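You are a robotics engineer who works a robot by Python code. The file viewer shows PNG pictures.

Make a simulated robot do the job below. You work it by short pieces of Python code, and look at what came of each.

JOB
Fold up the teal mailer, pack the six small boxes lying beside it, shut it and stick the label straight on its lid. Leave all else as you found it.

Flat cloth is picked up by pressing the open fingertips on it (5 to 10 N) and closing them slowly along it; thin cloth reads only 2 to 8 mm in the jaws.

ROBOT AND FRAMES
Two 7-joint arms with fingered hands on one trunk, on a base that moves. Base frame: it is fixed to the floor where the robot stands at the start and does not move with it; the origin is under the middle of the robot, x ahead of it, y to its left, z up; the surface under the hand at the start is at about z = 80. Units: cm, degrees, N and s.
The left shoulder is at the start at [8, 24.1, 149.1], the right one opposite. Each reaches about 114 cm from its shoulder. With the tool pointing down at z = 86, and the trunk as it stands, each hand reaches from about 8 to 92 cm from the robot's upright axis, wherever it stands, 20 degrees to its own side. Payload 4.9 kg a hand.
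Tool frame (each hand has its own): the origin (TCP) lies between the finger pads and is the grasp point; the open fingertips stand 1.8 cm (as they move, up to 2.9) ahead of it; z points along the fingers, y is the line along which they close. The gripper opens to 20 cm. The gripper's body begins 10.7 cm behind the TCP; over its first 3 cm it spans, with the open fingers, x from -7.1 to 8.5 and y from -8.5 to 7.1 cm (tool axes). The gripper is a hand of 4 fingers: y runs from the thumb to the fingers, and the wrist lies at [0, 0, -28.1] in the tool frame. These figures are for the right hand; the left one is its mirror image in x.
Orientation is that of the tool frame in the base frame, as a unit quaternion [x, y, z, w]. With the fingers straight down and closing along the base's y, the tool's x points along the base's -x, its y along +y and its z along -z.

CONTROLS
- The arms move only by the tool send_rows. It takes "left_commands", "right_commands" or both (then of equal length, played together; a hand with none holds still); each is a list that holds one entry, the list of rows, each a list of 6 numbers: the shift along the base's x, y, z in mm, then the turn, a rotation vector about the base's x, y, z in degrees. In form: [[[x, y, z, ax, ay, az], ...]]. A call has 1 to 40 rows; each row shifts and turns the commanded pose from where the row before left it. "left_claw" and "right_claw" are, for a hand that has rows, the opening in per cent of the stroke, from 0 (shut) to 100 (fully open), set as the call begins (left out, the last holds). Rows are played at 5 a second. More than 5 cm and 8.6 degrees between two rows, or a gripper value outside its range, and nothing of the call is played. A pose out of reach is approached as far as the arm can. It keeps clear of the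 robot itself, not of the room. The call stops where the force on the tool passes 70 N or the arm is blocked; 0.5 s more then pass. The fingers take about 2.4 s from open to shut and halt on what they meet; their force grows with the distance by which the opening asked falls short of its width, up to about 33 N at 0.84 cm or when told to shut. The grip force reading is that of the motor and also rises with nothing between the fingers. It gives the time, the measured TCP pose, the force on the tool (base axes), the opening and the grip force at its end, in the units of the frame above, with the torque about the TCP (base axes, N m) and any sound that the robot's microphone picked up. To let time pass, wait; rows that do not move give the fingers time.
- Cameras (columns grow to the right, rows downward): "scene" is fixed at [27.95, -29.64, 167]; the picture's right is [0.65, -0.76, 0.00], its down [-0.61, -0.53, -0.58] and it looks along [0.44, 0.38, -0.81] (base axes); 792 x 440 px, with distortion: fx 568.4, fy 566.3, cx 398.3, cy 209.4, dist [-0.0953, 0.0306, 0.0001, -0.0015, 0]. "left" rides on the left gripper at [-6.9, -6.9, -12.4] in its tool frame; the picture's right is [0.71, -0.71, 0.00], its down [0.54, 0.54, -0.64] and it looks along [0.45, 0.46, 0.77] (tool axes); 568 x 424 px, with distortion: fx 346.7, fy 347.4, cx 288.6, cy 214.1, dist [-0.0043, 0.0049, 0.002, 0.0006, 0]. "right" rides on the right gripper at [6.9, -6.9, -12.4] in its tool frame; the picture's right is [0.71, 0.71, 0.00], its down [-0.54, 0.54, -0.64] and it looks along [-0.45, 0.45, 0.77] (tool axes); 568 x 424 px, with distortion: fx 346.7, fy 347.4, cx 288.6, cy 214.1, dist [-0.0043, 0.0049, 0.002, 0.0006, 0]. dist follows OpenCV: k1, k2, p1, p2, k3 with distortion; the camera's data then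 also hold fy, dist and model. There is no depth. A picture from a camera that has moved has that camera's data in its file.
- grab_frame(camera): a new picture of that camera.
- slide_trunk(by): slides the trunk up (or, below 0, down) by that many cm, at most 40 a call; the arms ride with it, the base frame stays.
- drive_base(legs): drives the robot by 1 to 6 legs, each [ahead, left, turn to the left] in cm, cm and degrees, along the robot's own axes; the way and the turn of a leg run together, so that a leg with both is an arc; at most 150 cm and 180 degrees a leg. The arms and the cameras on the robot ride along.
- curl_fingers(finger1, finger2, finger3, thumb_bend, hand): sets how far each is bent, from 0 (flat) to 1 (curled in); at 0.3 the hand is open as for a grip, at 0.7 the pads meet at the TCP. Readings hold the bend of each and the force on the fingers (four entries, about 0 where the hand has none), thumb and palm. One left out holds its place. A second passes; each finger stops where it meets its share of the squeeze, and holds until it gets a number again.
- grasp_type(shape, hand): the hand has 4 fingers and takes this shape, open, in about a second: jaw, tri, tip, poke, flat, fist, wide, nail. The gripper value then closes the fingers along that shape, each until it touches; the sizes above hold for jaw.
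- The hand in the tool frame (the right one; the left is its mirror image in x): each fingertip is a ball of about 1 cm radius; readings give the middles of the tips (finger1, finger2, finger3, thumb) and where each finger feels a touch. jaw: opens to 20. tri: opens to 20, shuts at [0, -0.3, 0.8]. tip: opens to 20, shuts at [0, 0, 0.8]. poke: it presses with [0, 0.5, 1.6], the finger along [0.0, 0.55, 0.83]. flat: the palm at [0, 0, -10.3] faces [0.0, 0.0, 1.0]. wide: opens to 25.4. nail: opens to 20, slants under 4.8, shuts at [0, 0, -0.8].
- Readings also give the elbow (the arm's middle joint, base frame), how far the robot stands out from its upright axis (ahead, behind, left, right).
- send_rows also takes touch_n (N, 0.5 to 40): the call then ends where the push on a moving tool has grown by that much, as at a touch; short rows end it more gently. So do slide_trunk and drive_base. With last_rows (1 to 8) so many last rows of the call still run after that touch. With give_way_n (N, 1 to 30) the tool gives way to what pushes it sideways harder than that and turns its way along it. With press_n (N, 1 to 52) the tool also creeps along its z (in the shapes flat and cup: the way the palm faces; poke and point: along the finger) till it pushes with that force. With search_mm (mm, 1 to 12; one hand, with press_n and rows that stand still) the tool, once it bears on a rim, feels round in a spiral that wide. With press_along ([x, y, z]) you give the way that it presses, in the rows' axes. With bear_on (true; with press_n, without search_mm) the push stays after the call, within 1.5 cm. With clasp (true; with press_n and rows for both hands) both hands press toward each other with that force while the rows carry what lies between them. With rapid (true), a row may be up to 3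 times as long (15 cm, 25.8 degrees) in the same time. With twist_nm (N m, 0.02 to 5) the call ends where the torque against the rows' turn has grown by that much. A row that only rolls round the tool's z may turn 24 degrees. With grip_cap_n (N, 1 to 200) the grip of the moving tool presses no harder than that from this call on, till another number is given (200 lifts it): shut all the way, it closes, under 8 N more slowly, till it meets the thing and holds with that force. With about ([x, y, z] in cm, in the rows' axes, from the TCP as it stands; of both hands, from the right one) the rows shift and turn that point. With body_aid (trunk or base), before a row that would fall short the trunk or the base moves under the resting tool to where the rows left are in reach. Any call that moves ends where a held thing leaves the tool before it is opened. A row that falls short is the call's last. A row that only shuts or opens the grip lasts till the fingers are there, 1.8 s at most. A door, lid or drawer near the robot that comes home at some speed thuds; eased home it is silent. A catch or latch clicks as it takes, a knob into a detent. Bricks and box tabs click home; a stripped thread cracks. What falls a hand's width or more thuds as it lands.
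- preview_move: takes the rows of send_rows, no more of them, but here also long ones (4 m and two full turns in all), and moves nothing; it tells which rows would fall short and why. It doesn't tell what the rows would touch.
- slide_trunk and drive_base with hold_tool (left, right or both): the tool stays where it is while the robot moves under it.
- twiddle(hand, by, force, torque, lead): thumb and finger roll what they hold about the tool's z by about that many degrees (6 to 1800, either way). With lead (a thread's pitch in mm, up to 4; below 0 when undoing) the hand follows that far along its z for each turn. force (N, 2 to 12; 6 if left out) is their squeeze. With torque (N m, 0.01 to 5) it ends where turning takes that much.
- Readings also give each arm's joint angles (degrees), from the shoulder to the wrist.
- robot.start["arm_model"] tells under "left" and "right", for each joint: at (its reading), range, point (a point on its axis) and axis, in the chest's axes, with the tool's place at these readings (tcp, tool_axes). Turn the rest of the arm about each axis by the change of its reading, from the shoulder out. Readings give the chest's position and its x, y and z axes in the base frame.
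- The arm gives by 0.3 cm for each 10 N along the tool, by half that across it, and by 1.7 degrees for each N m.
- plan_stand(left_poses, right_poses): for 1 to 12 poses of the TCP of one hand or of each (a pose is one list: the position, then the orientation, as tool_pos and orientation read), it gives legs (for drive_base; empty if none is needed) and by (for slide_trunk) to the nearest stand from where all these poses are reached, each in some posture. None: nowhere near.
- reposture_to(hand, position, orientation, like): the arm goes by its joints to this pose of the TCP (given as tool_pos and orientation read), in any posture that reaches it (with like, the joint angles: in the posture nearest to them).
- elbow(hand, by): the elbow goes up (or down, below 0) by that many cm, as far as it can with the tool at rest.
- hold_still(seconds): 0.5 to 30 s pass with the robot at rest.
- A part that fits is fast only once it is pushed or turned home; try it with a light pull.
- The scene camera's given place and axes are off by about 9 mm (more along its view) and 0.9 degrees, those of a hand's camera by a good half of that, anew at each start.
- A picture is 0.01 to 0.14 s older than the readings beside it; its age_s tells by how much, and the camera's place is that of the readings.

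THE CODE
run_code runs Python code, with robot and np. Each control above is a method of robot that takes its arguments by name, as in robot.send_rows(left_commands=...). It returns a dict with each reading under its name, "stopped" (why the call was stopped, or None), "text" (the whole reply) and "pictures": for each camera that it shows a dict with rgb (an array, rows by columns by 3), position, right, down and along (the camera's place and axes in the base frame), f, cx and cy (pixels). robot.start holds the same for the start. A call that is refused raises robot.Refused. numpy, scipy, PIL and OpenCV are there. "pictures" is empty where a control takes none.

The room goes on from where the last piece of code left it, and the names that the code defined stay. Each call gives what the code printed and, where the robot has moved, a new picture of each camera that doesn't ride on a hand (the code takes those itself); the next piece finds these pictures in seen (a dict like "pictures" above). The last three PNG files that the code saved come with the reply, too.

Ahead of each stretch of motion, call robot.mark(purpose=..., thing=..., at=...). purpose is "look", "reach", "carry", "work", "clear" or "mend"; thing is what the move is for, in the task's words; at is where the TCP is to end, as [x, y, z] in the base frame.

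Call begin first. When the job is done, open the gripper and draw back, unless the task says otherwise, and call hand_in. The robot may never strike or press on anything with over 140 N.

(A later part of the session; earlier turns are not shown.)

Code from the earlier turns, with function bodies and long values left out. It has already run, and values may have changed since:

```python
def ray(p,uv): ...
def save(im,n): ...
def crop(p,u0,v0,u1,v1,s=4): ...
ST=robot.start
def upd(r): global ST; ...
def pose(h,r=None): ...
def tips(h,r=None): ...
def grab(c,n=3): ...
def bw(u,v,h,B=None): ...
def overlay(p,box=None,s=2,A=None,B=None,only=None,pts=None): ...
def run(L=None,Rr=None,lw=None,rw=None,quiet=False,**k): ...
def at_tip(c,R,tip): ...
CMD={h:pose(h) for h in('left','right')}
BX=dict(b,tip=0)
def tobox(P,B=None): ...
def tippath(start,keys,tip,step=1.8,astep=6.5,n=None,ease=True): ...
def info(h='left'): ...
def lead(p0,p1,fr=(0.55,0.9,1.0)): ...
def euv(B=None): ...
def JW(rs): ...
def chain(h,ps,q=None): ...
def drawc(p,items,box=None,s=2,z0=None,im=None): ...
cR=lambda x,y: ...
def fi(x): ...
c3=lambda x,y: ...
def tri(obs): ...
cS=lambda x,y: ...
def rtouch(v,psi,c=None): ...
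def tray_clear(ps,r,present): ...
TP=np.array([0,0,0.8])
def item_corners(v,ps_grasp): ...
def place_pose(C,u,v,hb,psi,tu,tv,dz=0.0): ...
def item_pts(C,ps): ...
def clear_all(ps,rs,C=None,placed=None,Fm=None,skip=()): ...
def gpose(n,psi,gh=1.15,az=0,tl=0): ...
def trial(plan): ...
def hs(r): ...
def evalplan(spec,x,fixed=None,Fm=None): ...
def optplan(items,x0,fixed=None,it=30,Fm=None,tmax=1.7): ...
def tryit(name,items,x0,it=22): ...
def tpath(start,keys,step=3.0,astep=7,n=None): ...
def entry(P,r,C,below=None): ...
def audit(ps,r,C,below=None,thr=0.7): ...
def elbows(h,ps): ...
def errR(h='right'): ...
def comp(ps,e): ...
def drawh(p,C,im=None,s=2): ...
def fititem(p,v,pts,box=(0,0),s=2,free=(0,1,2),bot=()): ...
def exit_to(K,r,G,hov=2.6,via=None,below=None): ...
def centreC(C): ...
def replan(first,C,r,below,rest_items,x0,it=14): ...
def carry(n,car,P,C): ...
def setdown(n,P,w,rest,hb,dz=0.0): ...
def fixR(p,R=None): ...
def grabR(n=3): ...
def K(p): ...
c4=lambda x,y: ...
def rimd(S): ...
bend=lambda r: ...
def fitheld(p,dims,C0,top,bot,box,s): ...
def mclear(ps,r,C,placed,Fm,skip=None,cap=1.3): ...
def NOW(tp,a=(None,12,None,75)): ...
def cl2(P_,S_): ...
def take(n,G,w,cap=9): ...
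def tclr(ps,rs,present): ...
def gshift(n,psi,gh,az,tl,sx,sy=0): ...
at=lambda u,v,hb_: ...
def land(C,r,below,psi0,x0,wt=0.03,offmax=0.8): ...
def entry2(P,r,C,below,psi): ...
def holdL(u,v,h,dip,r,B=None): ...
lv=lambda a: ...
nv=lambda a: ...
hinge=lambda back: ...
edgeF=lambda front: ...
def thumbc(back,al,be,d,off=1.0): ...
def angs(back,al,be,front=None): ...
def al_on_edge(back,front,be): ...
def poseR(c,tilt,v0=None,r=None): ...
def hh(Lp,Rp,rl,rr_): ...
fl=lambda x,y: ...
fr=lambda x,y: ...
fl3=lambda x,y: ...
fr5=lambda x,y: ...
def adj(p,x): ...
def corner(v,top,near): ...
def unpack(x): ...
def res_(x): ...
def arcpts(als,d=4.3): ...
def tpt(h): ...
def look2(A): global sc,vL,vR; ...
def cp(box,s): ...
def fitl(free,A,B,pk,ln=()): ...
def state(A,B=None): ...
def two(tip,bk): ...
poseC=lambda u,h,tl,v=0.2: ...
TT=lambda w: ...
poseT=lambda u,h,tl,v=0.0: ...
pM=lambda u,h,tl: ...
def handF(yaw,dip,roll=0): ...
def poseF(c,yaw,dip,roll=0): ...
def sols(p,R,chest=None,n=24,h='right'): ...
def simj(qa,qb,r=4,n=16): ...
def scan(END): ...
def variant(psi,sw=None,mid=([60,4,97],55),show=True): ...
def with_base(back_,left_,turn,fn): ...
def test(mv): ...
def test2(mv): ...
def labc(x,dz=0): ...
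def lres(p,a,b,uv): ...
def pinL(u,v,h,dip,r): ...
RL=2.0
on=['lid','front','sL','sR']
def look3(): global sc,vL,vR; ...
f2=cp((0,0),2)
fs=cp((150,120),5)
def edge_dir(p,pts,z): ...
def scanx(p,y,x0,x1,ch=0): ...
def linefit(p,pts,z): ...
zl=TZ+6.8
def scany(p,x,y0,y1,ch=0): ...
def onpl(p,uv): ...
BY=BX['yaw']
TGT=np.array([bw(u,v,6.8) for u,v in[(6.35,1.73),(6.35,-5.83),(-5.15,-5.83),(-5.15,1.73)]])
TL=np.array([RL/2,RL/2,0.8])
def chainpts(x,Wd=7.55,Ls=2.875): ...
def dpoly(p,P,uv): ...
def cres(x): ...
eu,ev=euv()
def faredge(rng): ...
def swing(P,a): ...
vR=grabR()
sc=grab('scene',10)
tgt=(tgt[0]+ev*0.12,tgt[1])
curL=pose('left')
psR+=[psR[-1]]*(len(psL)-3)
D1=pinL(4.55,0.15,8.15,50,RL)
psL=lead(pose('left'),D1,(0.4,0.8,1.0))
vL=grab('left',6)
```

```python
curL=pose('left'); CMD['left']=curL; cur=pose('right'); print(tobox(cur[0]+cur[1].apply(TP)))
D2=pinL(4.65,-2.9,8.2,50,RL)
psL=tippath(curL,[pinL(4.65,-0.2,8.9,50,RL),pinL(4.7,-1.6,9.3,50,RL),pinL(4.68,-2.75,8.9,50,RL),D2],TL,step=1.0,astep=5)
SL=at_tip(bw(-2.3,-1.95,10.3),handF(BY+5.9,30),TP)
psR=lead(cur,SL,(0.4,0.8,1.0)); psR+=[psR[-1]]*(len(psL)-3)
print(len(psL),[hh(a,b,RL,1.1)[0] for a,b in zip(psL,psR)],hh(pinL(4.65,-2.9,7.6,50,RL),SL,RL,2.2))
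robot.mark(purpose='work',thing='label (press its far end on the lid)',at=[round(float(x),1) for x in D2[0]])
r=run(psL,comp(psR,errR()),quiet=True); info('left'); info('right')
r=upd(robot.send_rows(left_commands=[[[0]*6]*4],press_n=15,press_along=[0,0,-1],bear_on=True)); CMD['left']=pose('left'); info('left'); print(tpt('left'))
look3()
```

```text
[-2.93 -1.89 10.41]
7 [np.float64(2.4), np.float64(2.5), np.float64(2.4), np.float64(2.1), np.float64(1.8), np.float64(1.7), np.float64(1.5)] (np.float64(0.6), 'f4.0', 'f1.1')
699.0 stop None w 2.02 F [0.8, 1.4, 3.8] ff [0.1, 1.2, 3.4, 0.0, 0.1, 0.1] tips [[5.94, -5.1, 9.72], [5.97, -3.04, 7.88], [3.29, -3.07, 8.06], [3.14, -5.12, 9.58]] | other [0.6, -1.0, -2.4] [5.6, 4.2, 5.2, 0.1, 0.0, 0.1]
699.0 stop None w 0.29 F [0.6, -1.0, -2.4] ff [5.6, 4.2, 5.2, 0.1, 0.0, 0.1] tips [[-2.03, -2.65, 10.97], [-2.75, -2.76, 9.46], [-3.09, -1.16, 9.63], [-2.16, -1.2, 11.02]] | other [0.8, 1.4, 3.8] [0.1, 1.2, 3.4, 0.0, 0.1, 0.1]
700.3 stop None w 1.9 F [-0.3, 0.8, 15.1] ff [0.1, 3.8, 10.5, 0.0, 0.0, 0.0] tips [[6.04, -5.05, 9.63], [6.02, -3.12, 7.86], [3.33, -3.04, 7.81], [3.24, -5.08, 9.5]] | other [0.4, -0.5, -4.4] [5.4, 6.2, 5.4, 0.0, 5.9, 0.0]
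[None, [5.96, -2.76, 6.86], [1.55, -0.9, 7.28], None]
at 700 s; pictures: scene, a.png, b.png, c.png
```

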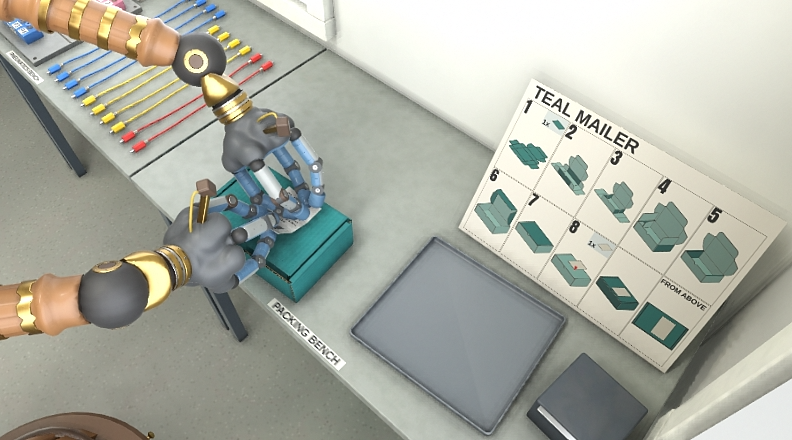

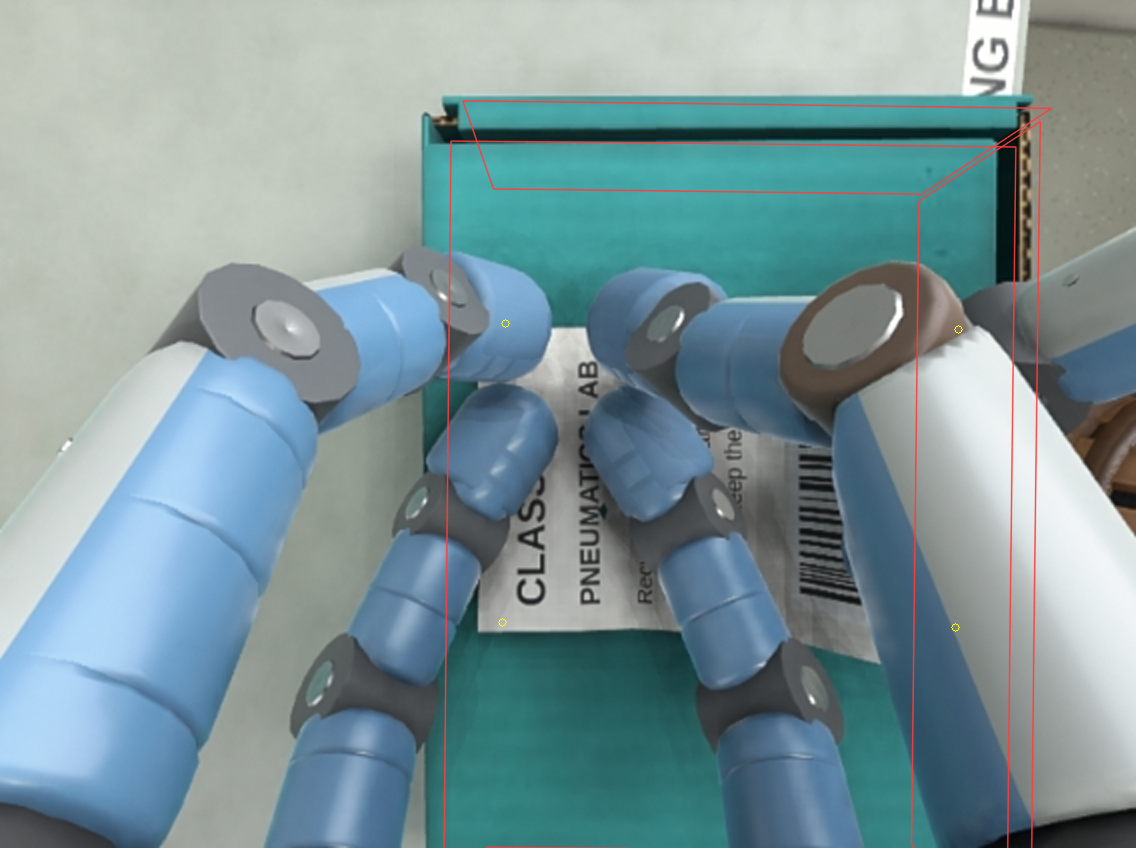

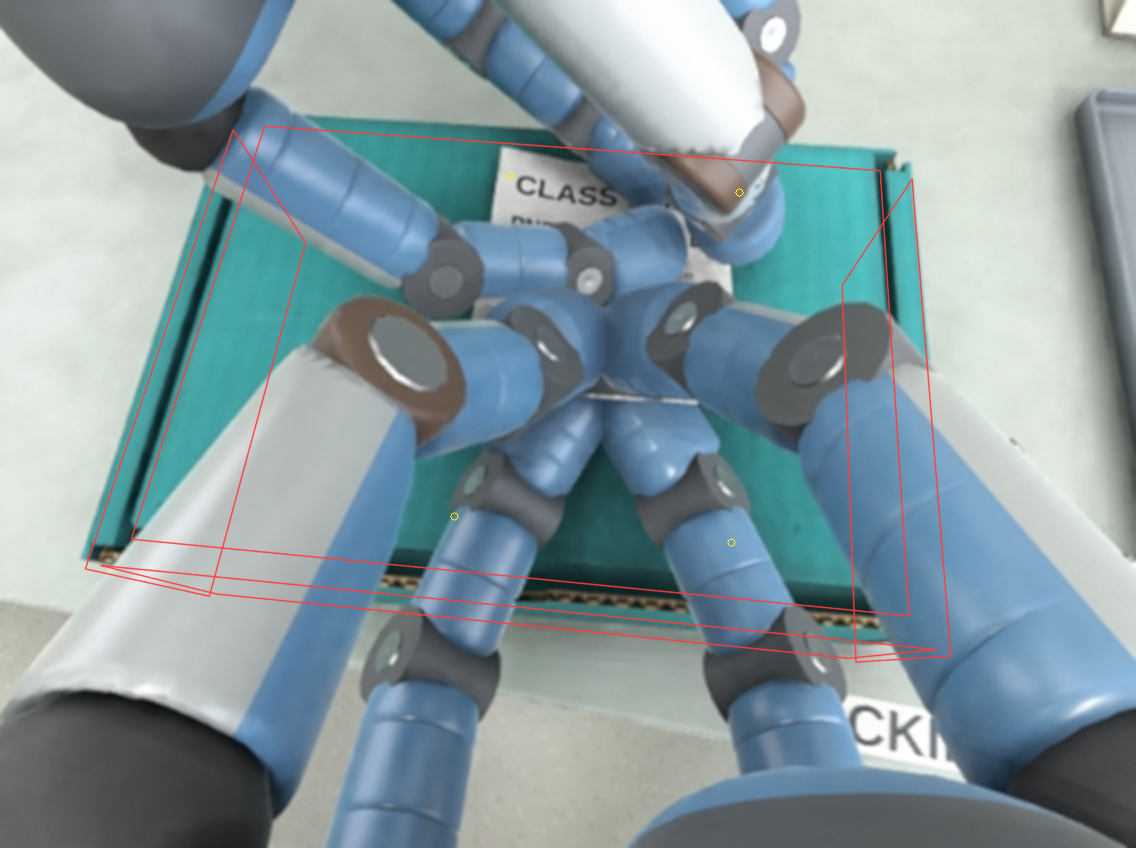

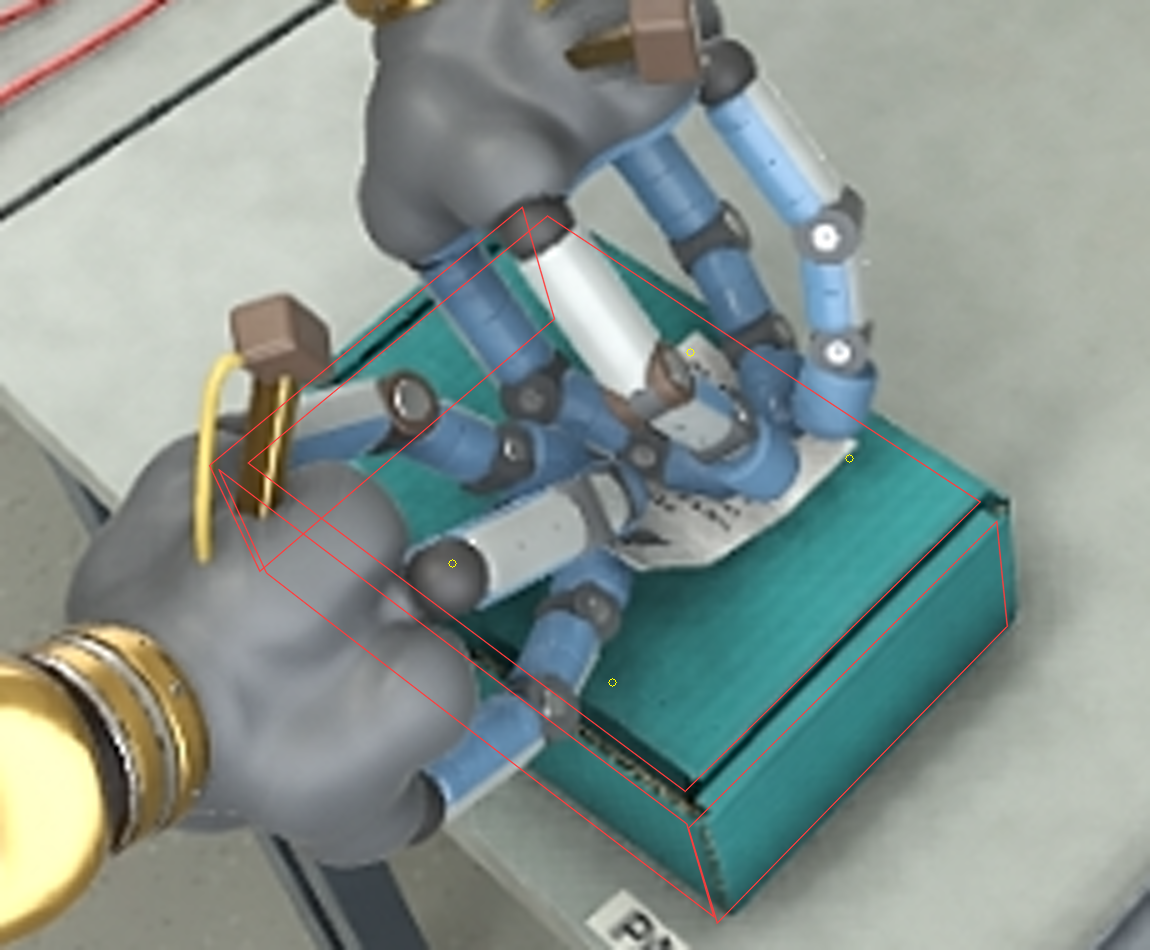

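```python
vL=grab('left',6)
def boxfromL(vL,xs,ysb,yr,xr):
    a=linefit(vL,[scanx(vL,y,*xs) for y in ysb],zl); b=linefit(vL,[scany(vL,x,*yr) for x in xr],zl); return a,b
a,b=boxfromL(vL,(205,218),list(range(62,120,5))+list(range(375,420,5)),(42,54),range(228,470,10)); print(a,b)
# new box frame from the back edge (u=7.87) and right wall (v=-11.5)
P1=bw(*a[0]); P2=bw(*b[0]); yaw=BX['yaw']+0.5*(a[1]+b[1]); e1=np.array([np.cos(np.radians(yaw)),np.sin(np.radians(yaw))]); e2=np.array([-e1[1],e1[0]])
c_=e1*(P1[:2]@e1-7.85)+e2*(P2[:2]@e2+11.5); BX.update(x=c_[0],y=c_[1],yaw=yaw); BY=yaw; eu,ev=euv(); print(BX)
TGT=np.array([bw(u,v,6.8) for u,v in[(6.35,1.73),(6.35,-5.83),(-5.15,-5.83),(-5.15,1.73)]])
print('far',linefit(vL,[scanx(vL,y,233,245) for y in [192,193]+list(range(292,313,2))],zl),'left side',linefit(vL,[scany(vL,x,309,321) for x in range(244,320,4)],zl))
def onv(p,uv,v):
    d=ray(p,[uv])[0]; o=np.array(p['position']); return tobox(o+d*((bw(0,v,0)-o)@ev)/(d@ev)).round(2)
for q in [(857,440),(825,478),(790,515),(752,543),(715,566),(680,569),(640,570),(615,545)]: print(q,onv(sc,fs(*q),-5.65))
print(tobox(tips('right')).round(2),tpt('right'),tobox(tips('left')).round(2))
save(crop(sc,250,195,330,250,14),'a.png')
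```

```text
(array([ 8.4 , -2.82,  6.8 ]), np.float64(0.87), np.float64(0.004)) (array([  1.56, -11.65,   6.8 ]), np.float64(0.78), np.float64(0.003))
{'x': np.float64(57.010904105086716), 'y': np.float64(23.34121702704963), 'z': 80.15, 'yaw': np.float64(4.725), 'tip': 0, 'roll': 0, 'pitch': 0}
far (array([6.47, 0.5 , 6.8 ]), np.float64(-0.17), np.float64(0.013)) left side (array([4.38, 2.02, 6.8 ]), np.float64(0.85), np.float64(0.01))
(857, 440) [ 6.34 -5.65  7.12]
(825, 478) [ 4.63 -5.65  6.77]
(790, 515) [ 2.81 -5.65  6.62]
(752, 543) [ 0.99 -5.65  7.06]
(715, 566) [-0.71 -5.65  7.68]
(680, 569) [-2.09 -5.65  9.13]
(640, 570) [-3.57 -5.65 10.84]
(615, 545) [-4.2  -5.65 12.99]
[[-2.43 -2.67 10.82]
 [-3.13 -2.64  9.32]
 [-3.36 -0.98  9.43]
 [-2.43 -1.05 10.97]] [[-2.7, -2.27, 10.56], [-2.51, -2.61, 9.46], [-2.74, -1.1, 9.65], [-2.65, -1.32, 10.62]] [[ 5.45 -4.97  9.63]
 [ 5.46 -3.04  7.86]
 [ 2.78 -2.91  7.81]
 [ 2.65 -4.95  9.5 ]]
at 700 s; pictures: a.png
```

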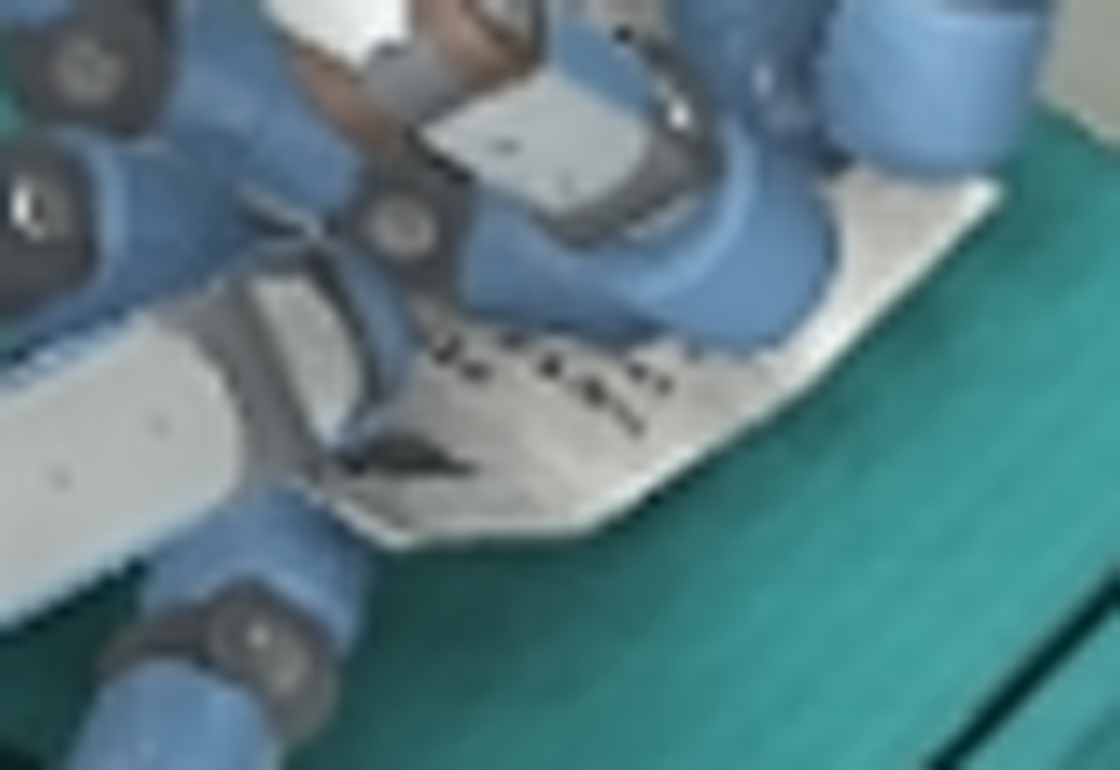

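```python
robot.mark(purpose='clear',thing='label',at=[round(float(x),1) for x in pose('right')[0]])
t0=ST['clock']
r=upd(robot.send_rows(right_commands=[[[0]*6]],right_claw=2.6*5)); print(ST['clock']-t0,ST.get('right_mean force')); info('right'); info('left'); print(ST['right_fingertips'],ST.get('right_touch'),tpt('right'),tpt('left'))
look3()
print('far',linefit(vL,[scanx(vL,y,231,247) for y in [192,193]+list(range(292,313,2))],zl),'left side',linefit(vL,[scany(vL,x,307,323) for x in range(246,320,4)],zl),boxfromL(vL,(203,220),list(range(64,120,5))+list(range(375,420,5)),(40,56),range(230,470,10)))
```

```text
2.300000000000068 [0.92, -1.54, -1.34]
702.6 stop None w 2.7 F [0.4, 0.0, -0.5] ff [0.1, 0.0, 0.1, 0.1, 0.0, 0.0] tips [[-1.91, -3.11, 11.53], [-3.46, -3.3, 8.78], [-3.77, 0.17, 8.7], [-2.11, 0.07, 11.59]] | other [-0.9, -0.2, 16.1] [0.0, 5.6, 9.9, 0.0, 0.0, 0.0]
702.6 stop None w 2.04 F [-0.9, -0.2, 16.1] ff [0.0, 5.6, 9.9, 0.0, 0.0, 0.0] tips [[5.49, -5.13, 9.84], [5.54, -3.01, 7.91], [2.79, -2.84, 7.92], [2.69, -5.11, 9.7]] | other [0.4, 0.0, -0.5] [0.1, 0.0, 0.1, 0.1, 0.0, 0.0]
[[2.16, 0.05, 0.76], [-0.03, 2.33, 0.78], [-2.55, -0.07, 0.81], [-0.04, -2.26, 0.8]] None [] [None, [5.56, -2.79, 6.8], [2.73, -2.63, 6.83], None]
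far (array([6.69, 0.38, 6.8 ]), np.float64(-3.49), np.float64(0.022)) left side (array([4.31, 1.96, 6.8 ]), np.float64(-3.27), np.float64(0.007)) ((array([ 7.91, -2.89,  6.8 ]), np.float64(0.06), np.float64(0.005)), (array([  1.04, -11.53,   6.8 ]), np.float64(0.06), np.float64(0.006)))
at 703 s; pictures: scene, a.png, b.png, c.png
```

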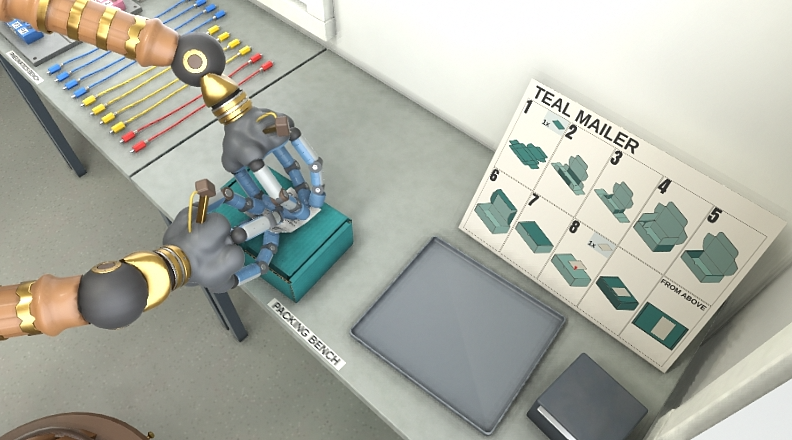

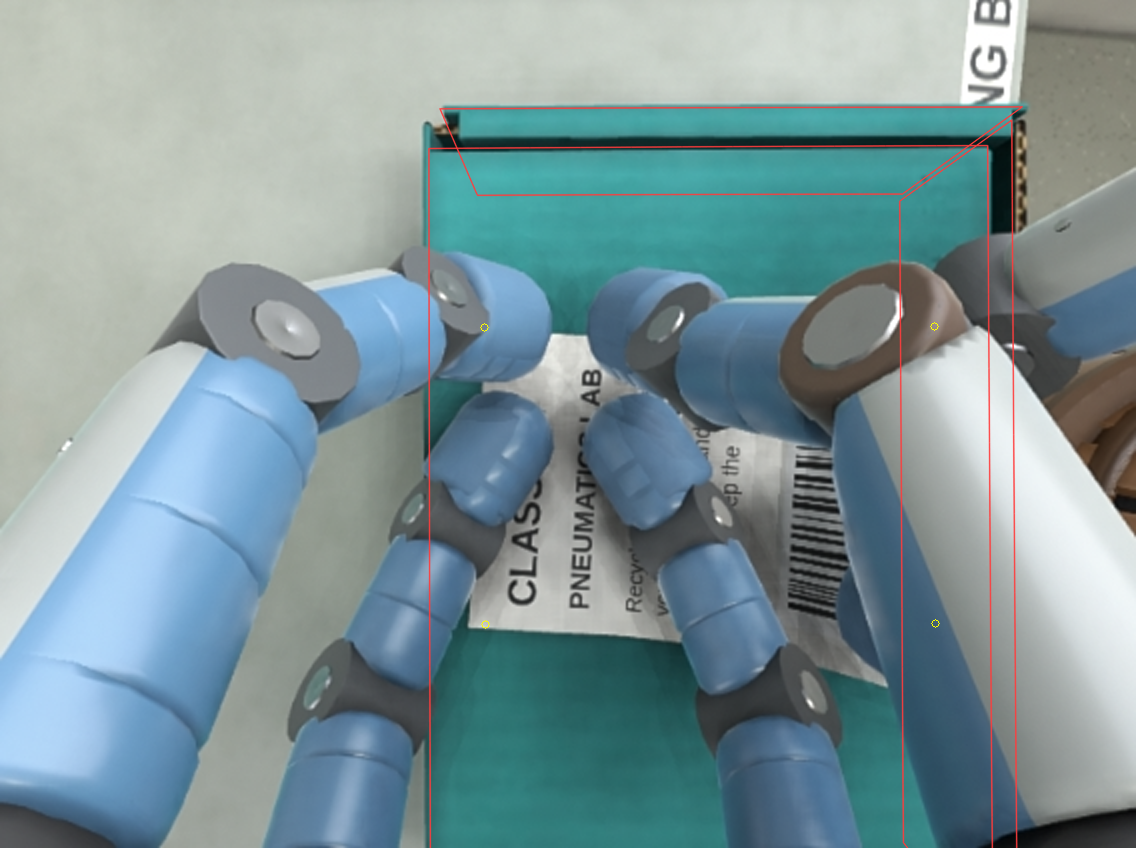

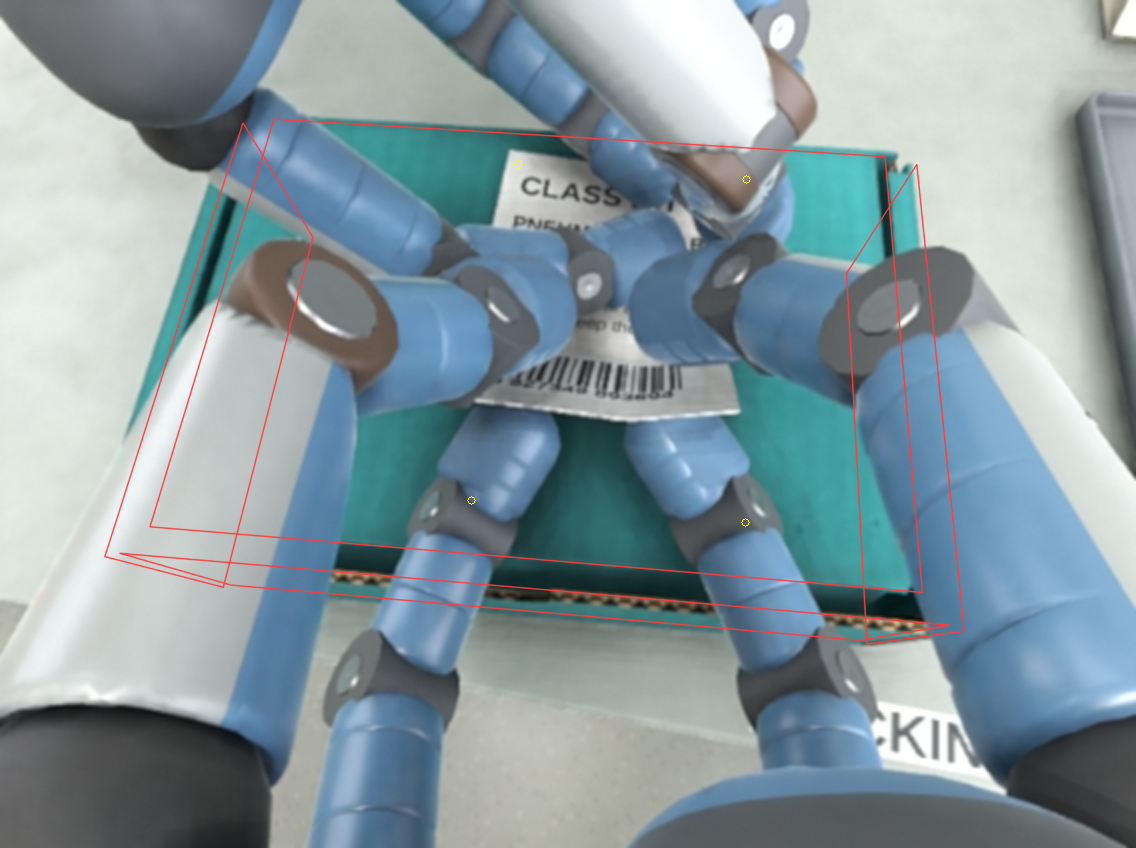

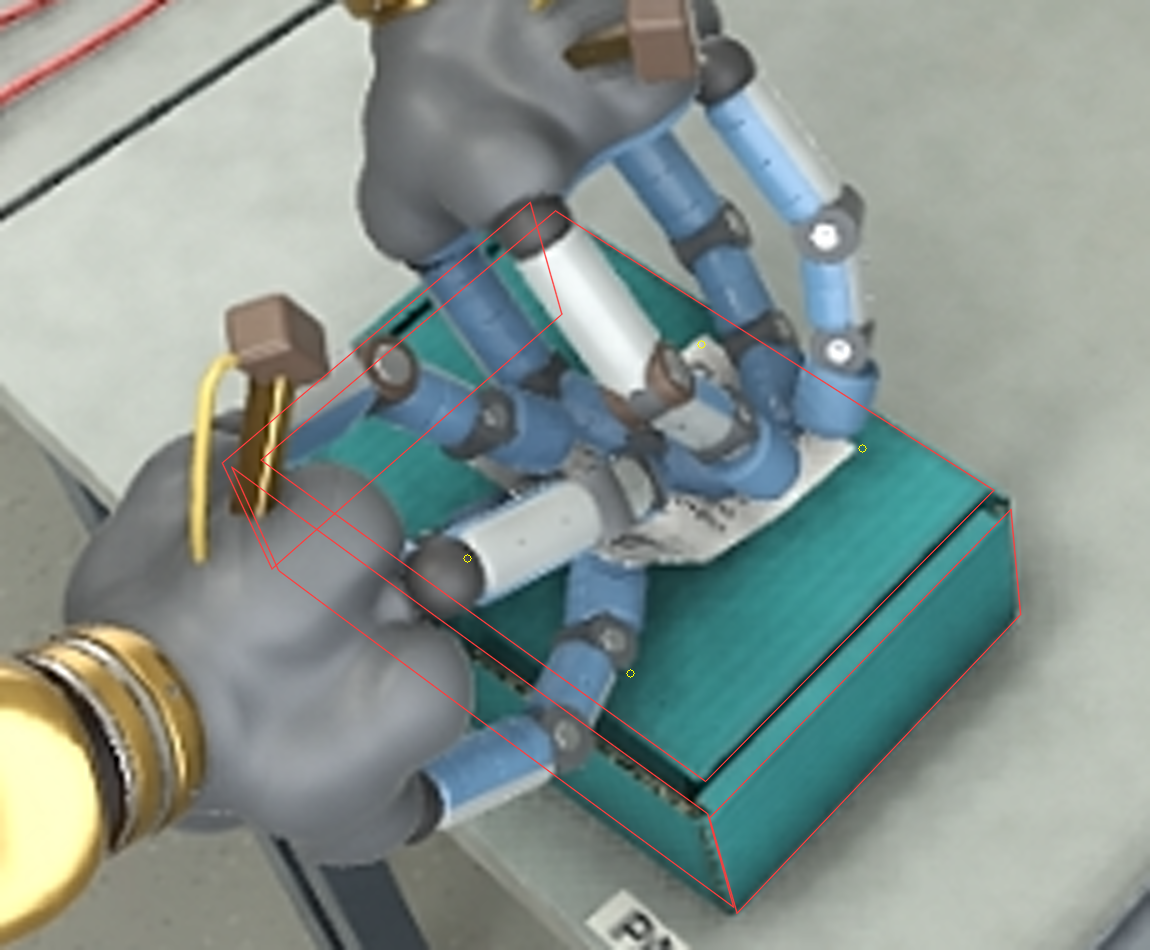

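```python
robot.mark(purpose='mend',thing='label (draw its near end back square)',at=[round(float(x),1) for x in pose('right')[0]])
r=upd(robot.curl_fingers(finger1=0.715,finger2=0.715,hand='right')); info('right'); info('left'); print(ST['right_fingertips'],ST['right_bend'],tpt('right'),tpt('left'))
def labyaw():
    print('far',linefit(vL,[scanx(vL,y,229,249) for y in [192,193]+list(range(294,311,2))],zl),'left side',linefit(vL,[scany(vL,x,305,325) for x in range(248,320,4)],zl),boxfromL(vL,(203,222),list(range(68,120,5))+list(range(378,420,5)),(40,60),range(232,470,10)))
look3(); labyaw()
```

```text
703.7 stop None w 1.4 F [0.2, 1.1, -0.4] ff [0.0, 0.1, 0.0, 0.0, 0.1, 0.0] tips [[-1.99, -2.84, 11.29], [-3.23, -3.09, 9.02], [-3.7, -0.06, 8.81], [-2.1, 0.05, 11.58]] | other [-1.5, 1.3, 15.9] [0.1, 5.5, 10.4, 0.1, 0.0, 0.0]
703.7 stop None w 1.94 F [-1.5, 1.3, 15.9] ff [0.1, 5.5, 10.4, 0.1, 0.0, 0.0] tips [[5.53, -5.08, 9.87], [5.59, -2.97, 7.94], [2.82, -2.91, 7.94], [2.73, -5.07, 9.73]] | other [0.2, 1.1, -0.4] [0.0, 0.1, 0.0, 0.0, 0.1, 0.0]
[[1.79, 0.0, 0.82], [0.06, 1.94, 0.86], [-2.32, -0.01, 0.79], [-0.04, -2.26, 0.8]] [0.67, 0.66, 0.65, 0.65] [] [None, [5.48, -2.93, 6.93], [2.89, -2.67, 6.84], None]
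far (array([6.69, 0.29, 6.8 ]), np.float64(-3.47), np.float64(0.017)) left side (array([4.34, 1.97, 6.8 ]), np.float64(-3.13), np.float64(0.007)) ((array([ 7.92, -2.39,  6.8 ]), np.float64(0.09), np.float64(0.003)), (array([  0.98, -11.52,   6.8 ]), np.float64(-0.06), np.float64(0.003)))
at 704 s; pictures: scene, a.png, b.png, c.png
```

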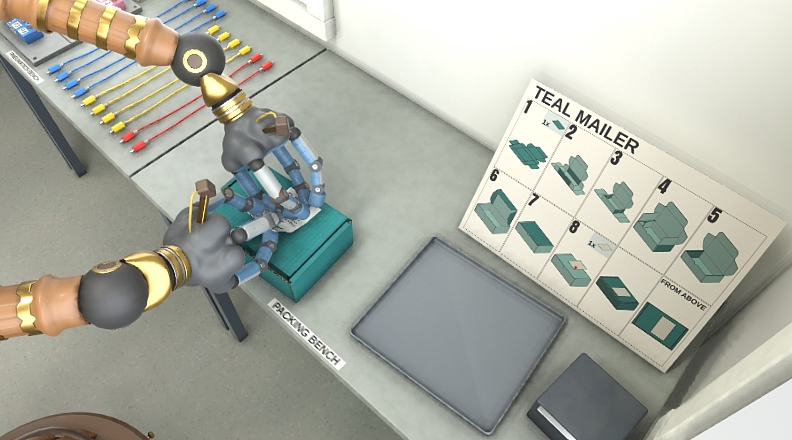

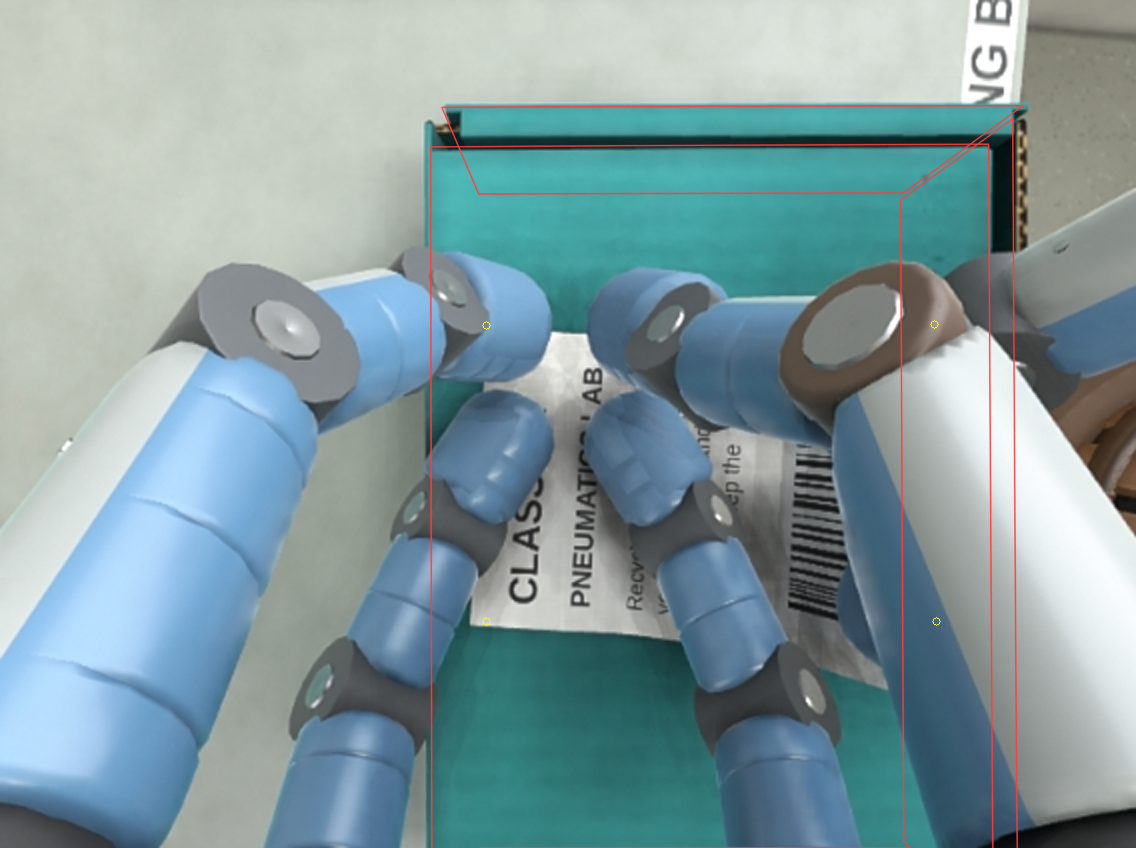

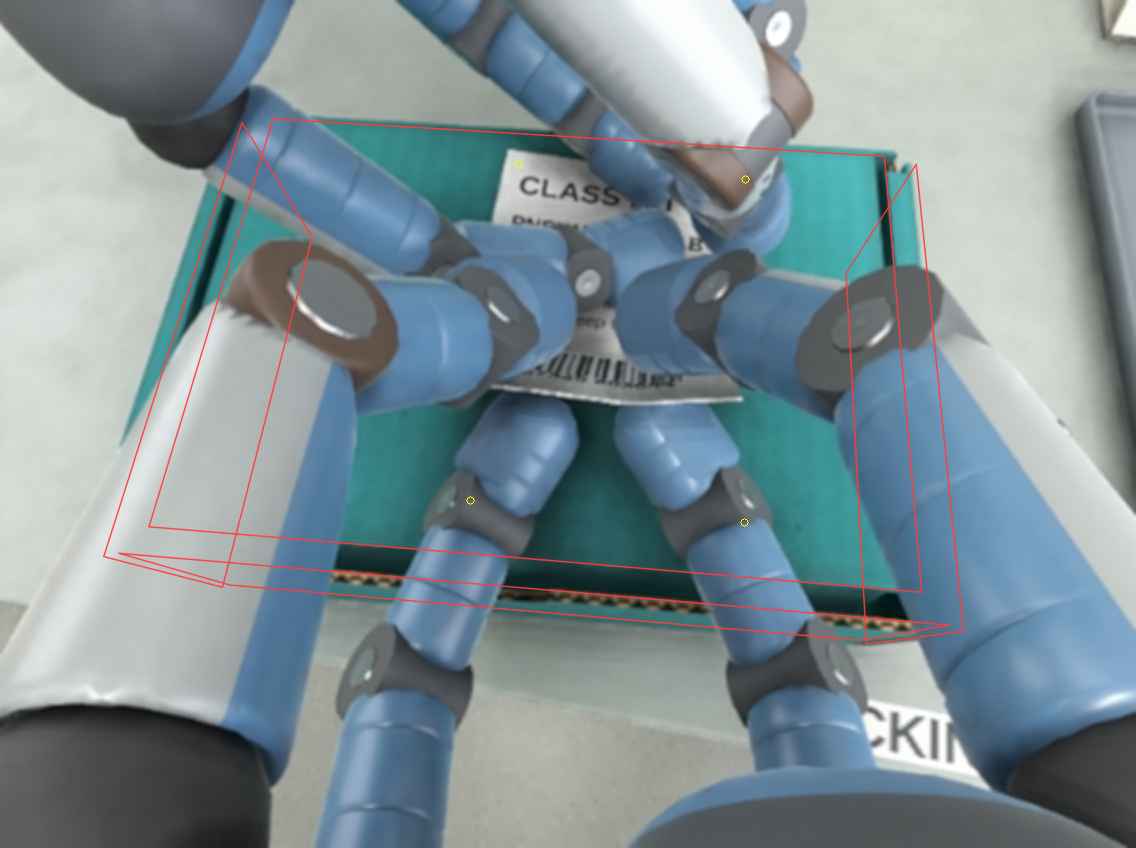

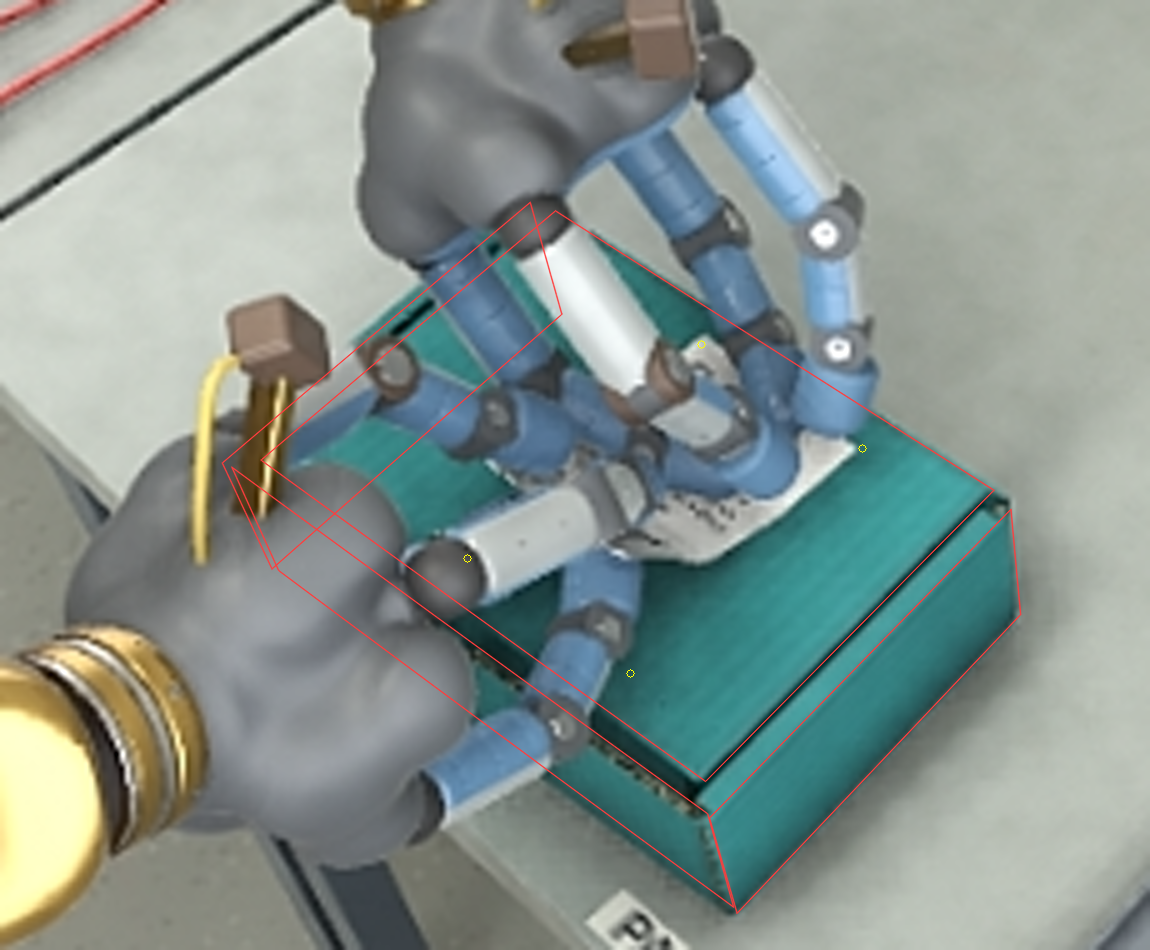

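```python
sc=grab('scene',12); vR=grabR(6)
save(crop(sc,250,195,330,250,14),'a.png'); save(crop(vR,225,130,395,240,7),'b.png'); save(crop(vL,330,190,470,360,6),'c.png')
for q in [(853,447),(790,512),(752,538),(712,562),(680,561),(640,558),(618,555)]: print(q,onv(sc,fs(*q),-5.8+(853-q[0])/235*0.6))
print(tri([(sc,fs(620,556)),(vR,f2(742,400))]),tobox(tri([(sc,fs(620,556)),(vR,f2(742,400))])[0]))
cur=pose('right'); print(tobox(cur[0]+cur[1].apply(TP)))
```

```text
(853, 447) [ 5.98 -5.8   7.23]
(790, 512) [ 2.85 -5.64  6.75]
(752, 538) [ 1.12 -5.54  7.11]
(712, 562) [-0.64 -5.44  7.64]
(680, 561) [-1.8  -5.36  9.  ]
(640, 558) [-3.19 -5.26 10.72]
(618, 555) [-3.91 -5.2  11.69]
(array([53.92, 18.22, 91.09]), [[0.4, -0.7], [-0.2, 2.9]]) [-3.5  -4.85 11.04]
[-2.74 -1.63 10.21]
at 704 s; pictures: a.png, b.png, c.png
```

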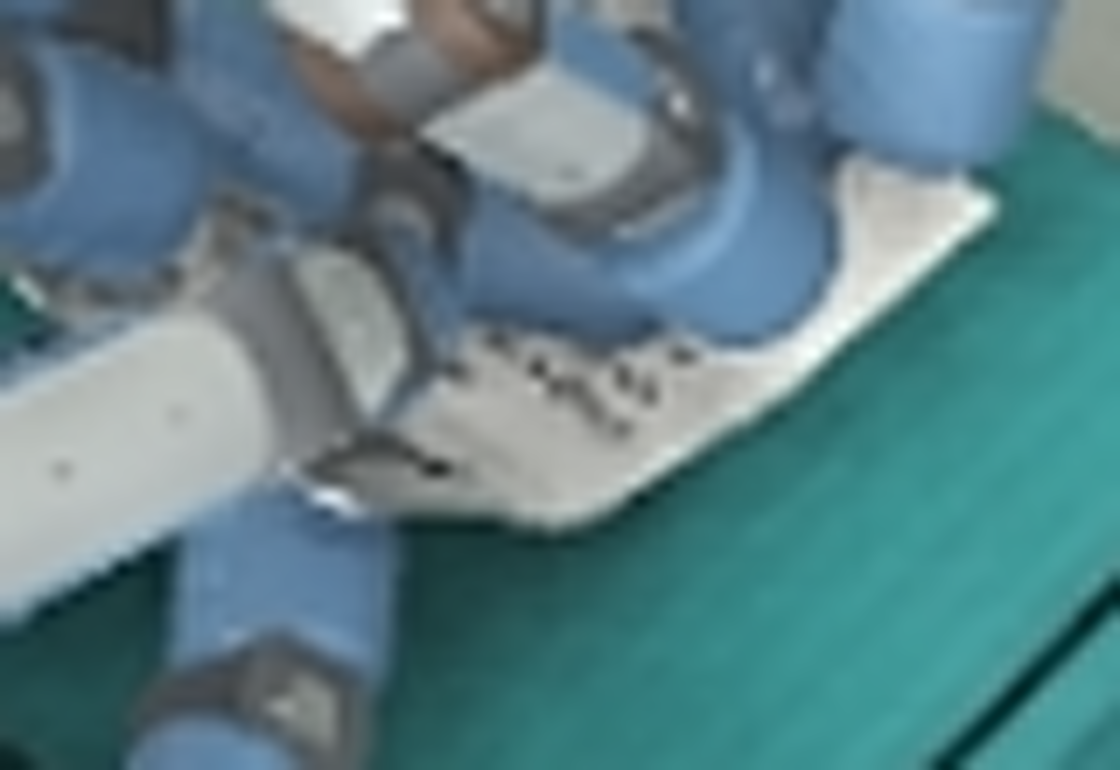

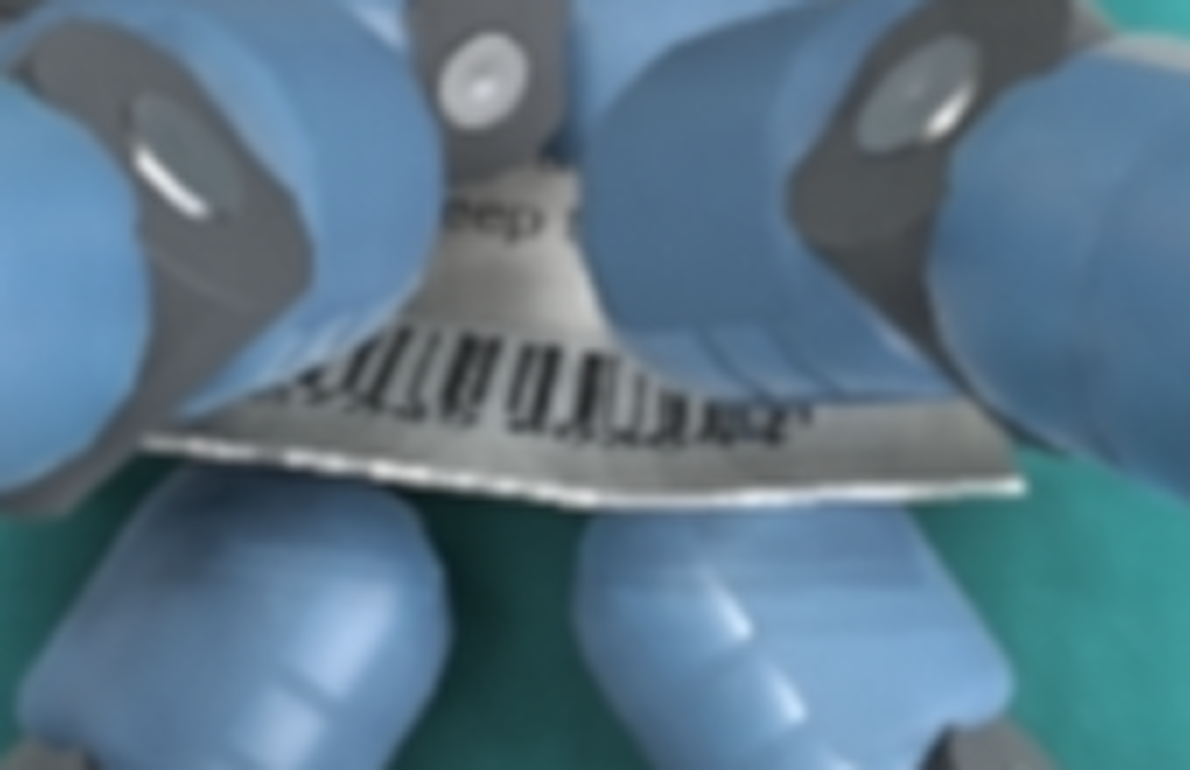

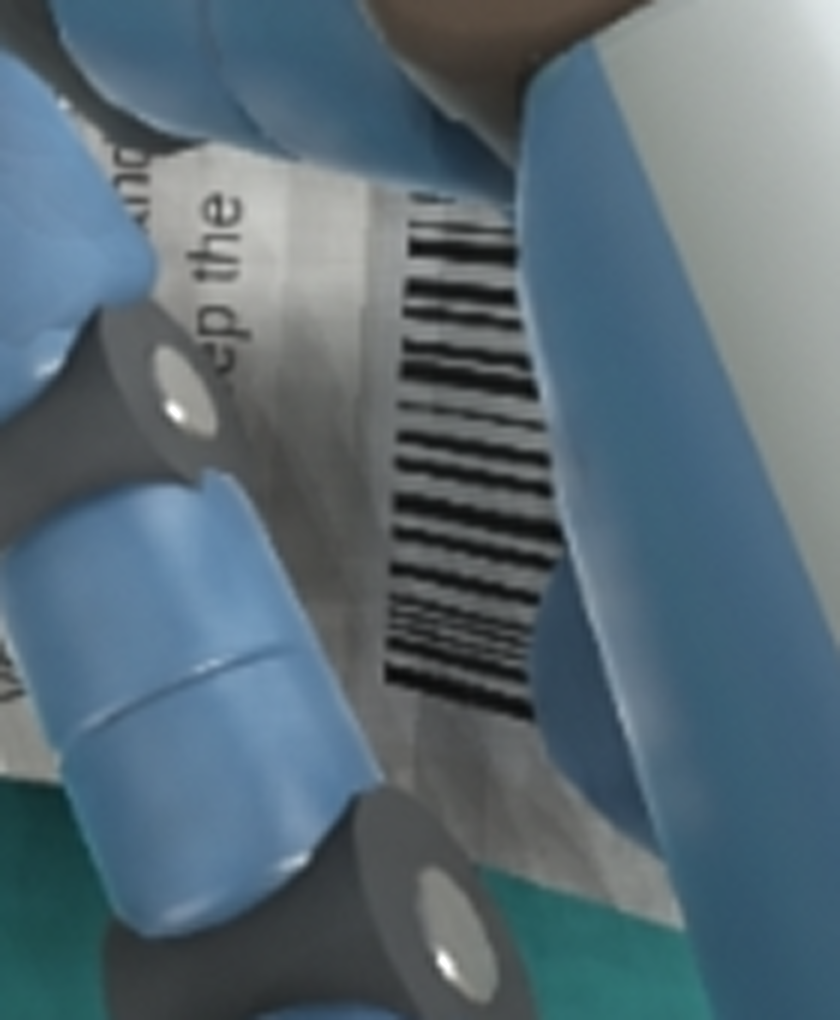

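```python
r=upd(robot.curl_fingers(finger1=0.73,finger2=0.73,hand='right')); info('right'); info('left'); print(ST['right_fingertips'],ST['right_bend'],tpt('right'),tpt('left'))
vL=grab('left',3); vR=grabR(); labyaw(); save(crop(vR,225,130,395,240,7),'b.png')
```

```text
705.0 stop None w 1.14 F [0.5, -0.9, -0.2] ff [0.7, 0.3, 0.1, 0.0, 0.1, 0.1] tips [[-2.41, -2.74, 10.93], [-3.37, -2.85, 9.13], [-3.95, -0.22, 8.71], [-2.34, -0.11, 11.48]] | other [-1.5, 1.3, 16.2] [0.0, 4.4, 11.1, 0.1, 0.0, 0.0]
705.0 stop None w 1.96 F [-1.5, 1.3, 16.2] ff [0.0, 4.4, 11.1, 0.1, 0.0, 0.0] tips [[5.53, -5.1, 9.86], [5.59, -2.98, 7.93], [2.82, -2.91, 7.93], [2.73, -5.07, 9.72]] | other [0.5, -0.9, -0.2] [0.7, 0.3, 0.1, 0.0, 0.1, 0.1]
[[1.38, 0.02, 0.82], [-0.04, 1.49, 0.88], [-2.32, -0.01, 0.79], [-0.04, -2.26, 0.8]] [0.68, 0.68, 0.65, 0.65] [[-3.11, -2.78, 10.41], [-2.61, -2.72, 9.6], None, None] [None, [5.51, -2.84, 6.98], [2.82, -2.65, 6.9], None]
far (array([6.69, 0.28, 6.8 ]), np.float64(-3.53), np.float64(0.023)) left side (array([4.35, 1.96, 6.8 ]), np.float64(-3.11), np.float64(0.007)) ((array([ 7.91, -2.39,  6.8 ]), np.float64(0.09), np.float64(0.004)), (array([  0.97, -11.52,   6.8 ]), np.float64(0.02), np.float64(0.006)))
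at 705 s; pictures: scene, b.png
```

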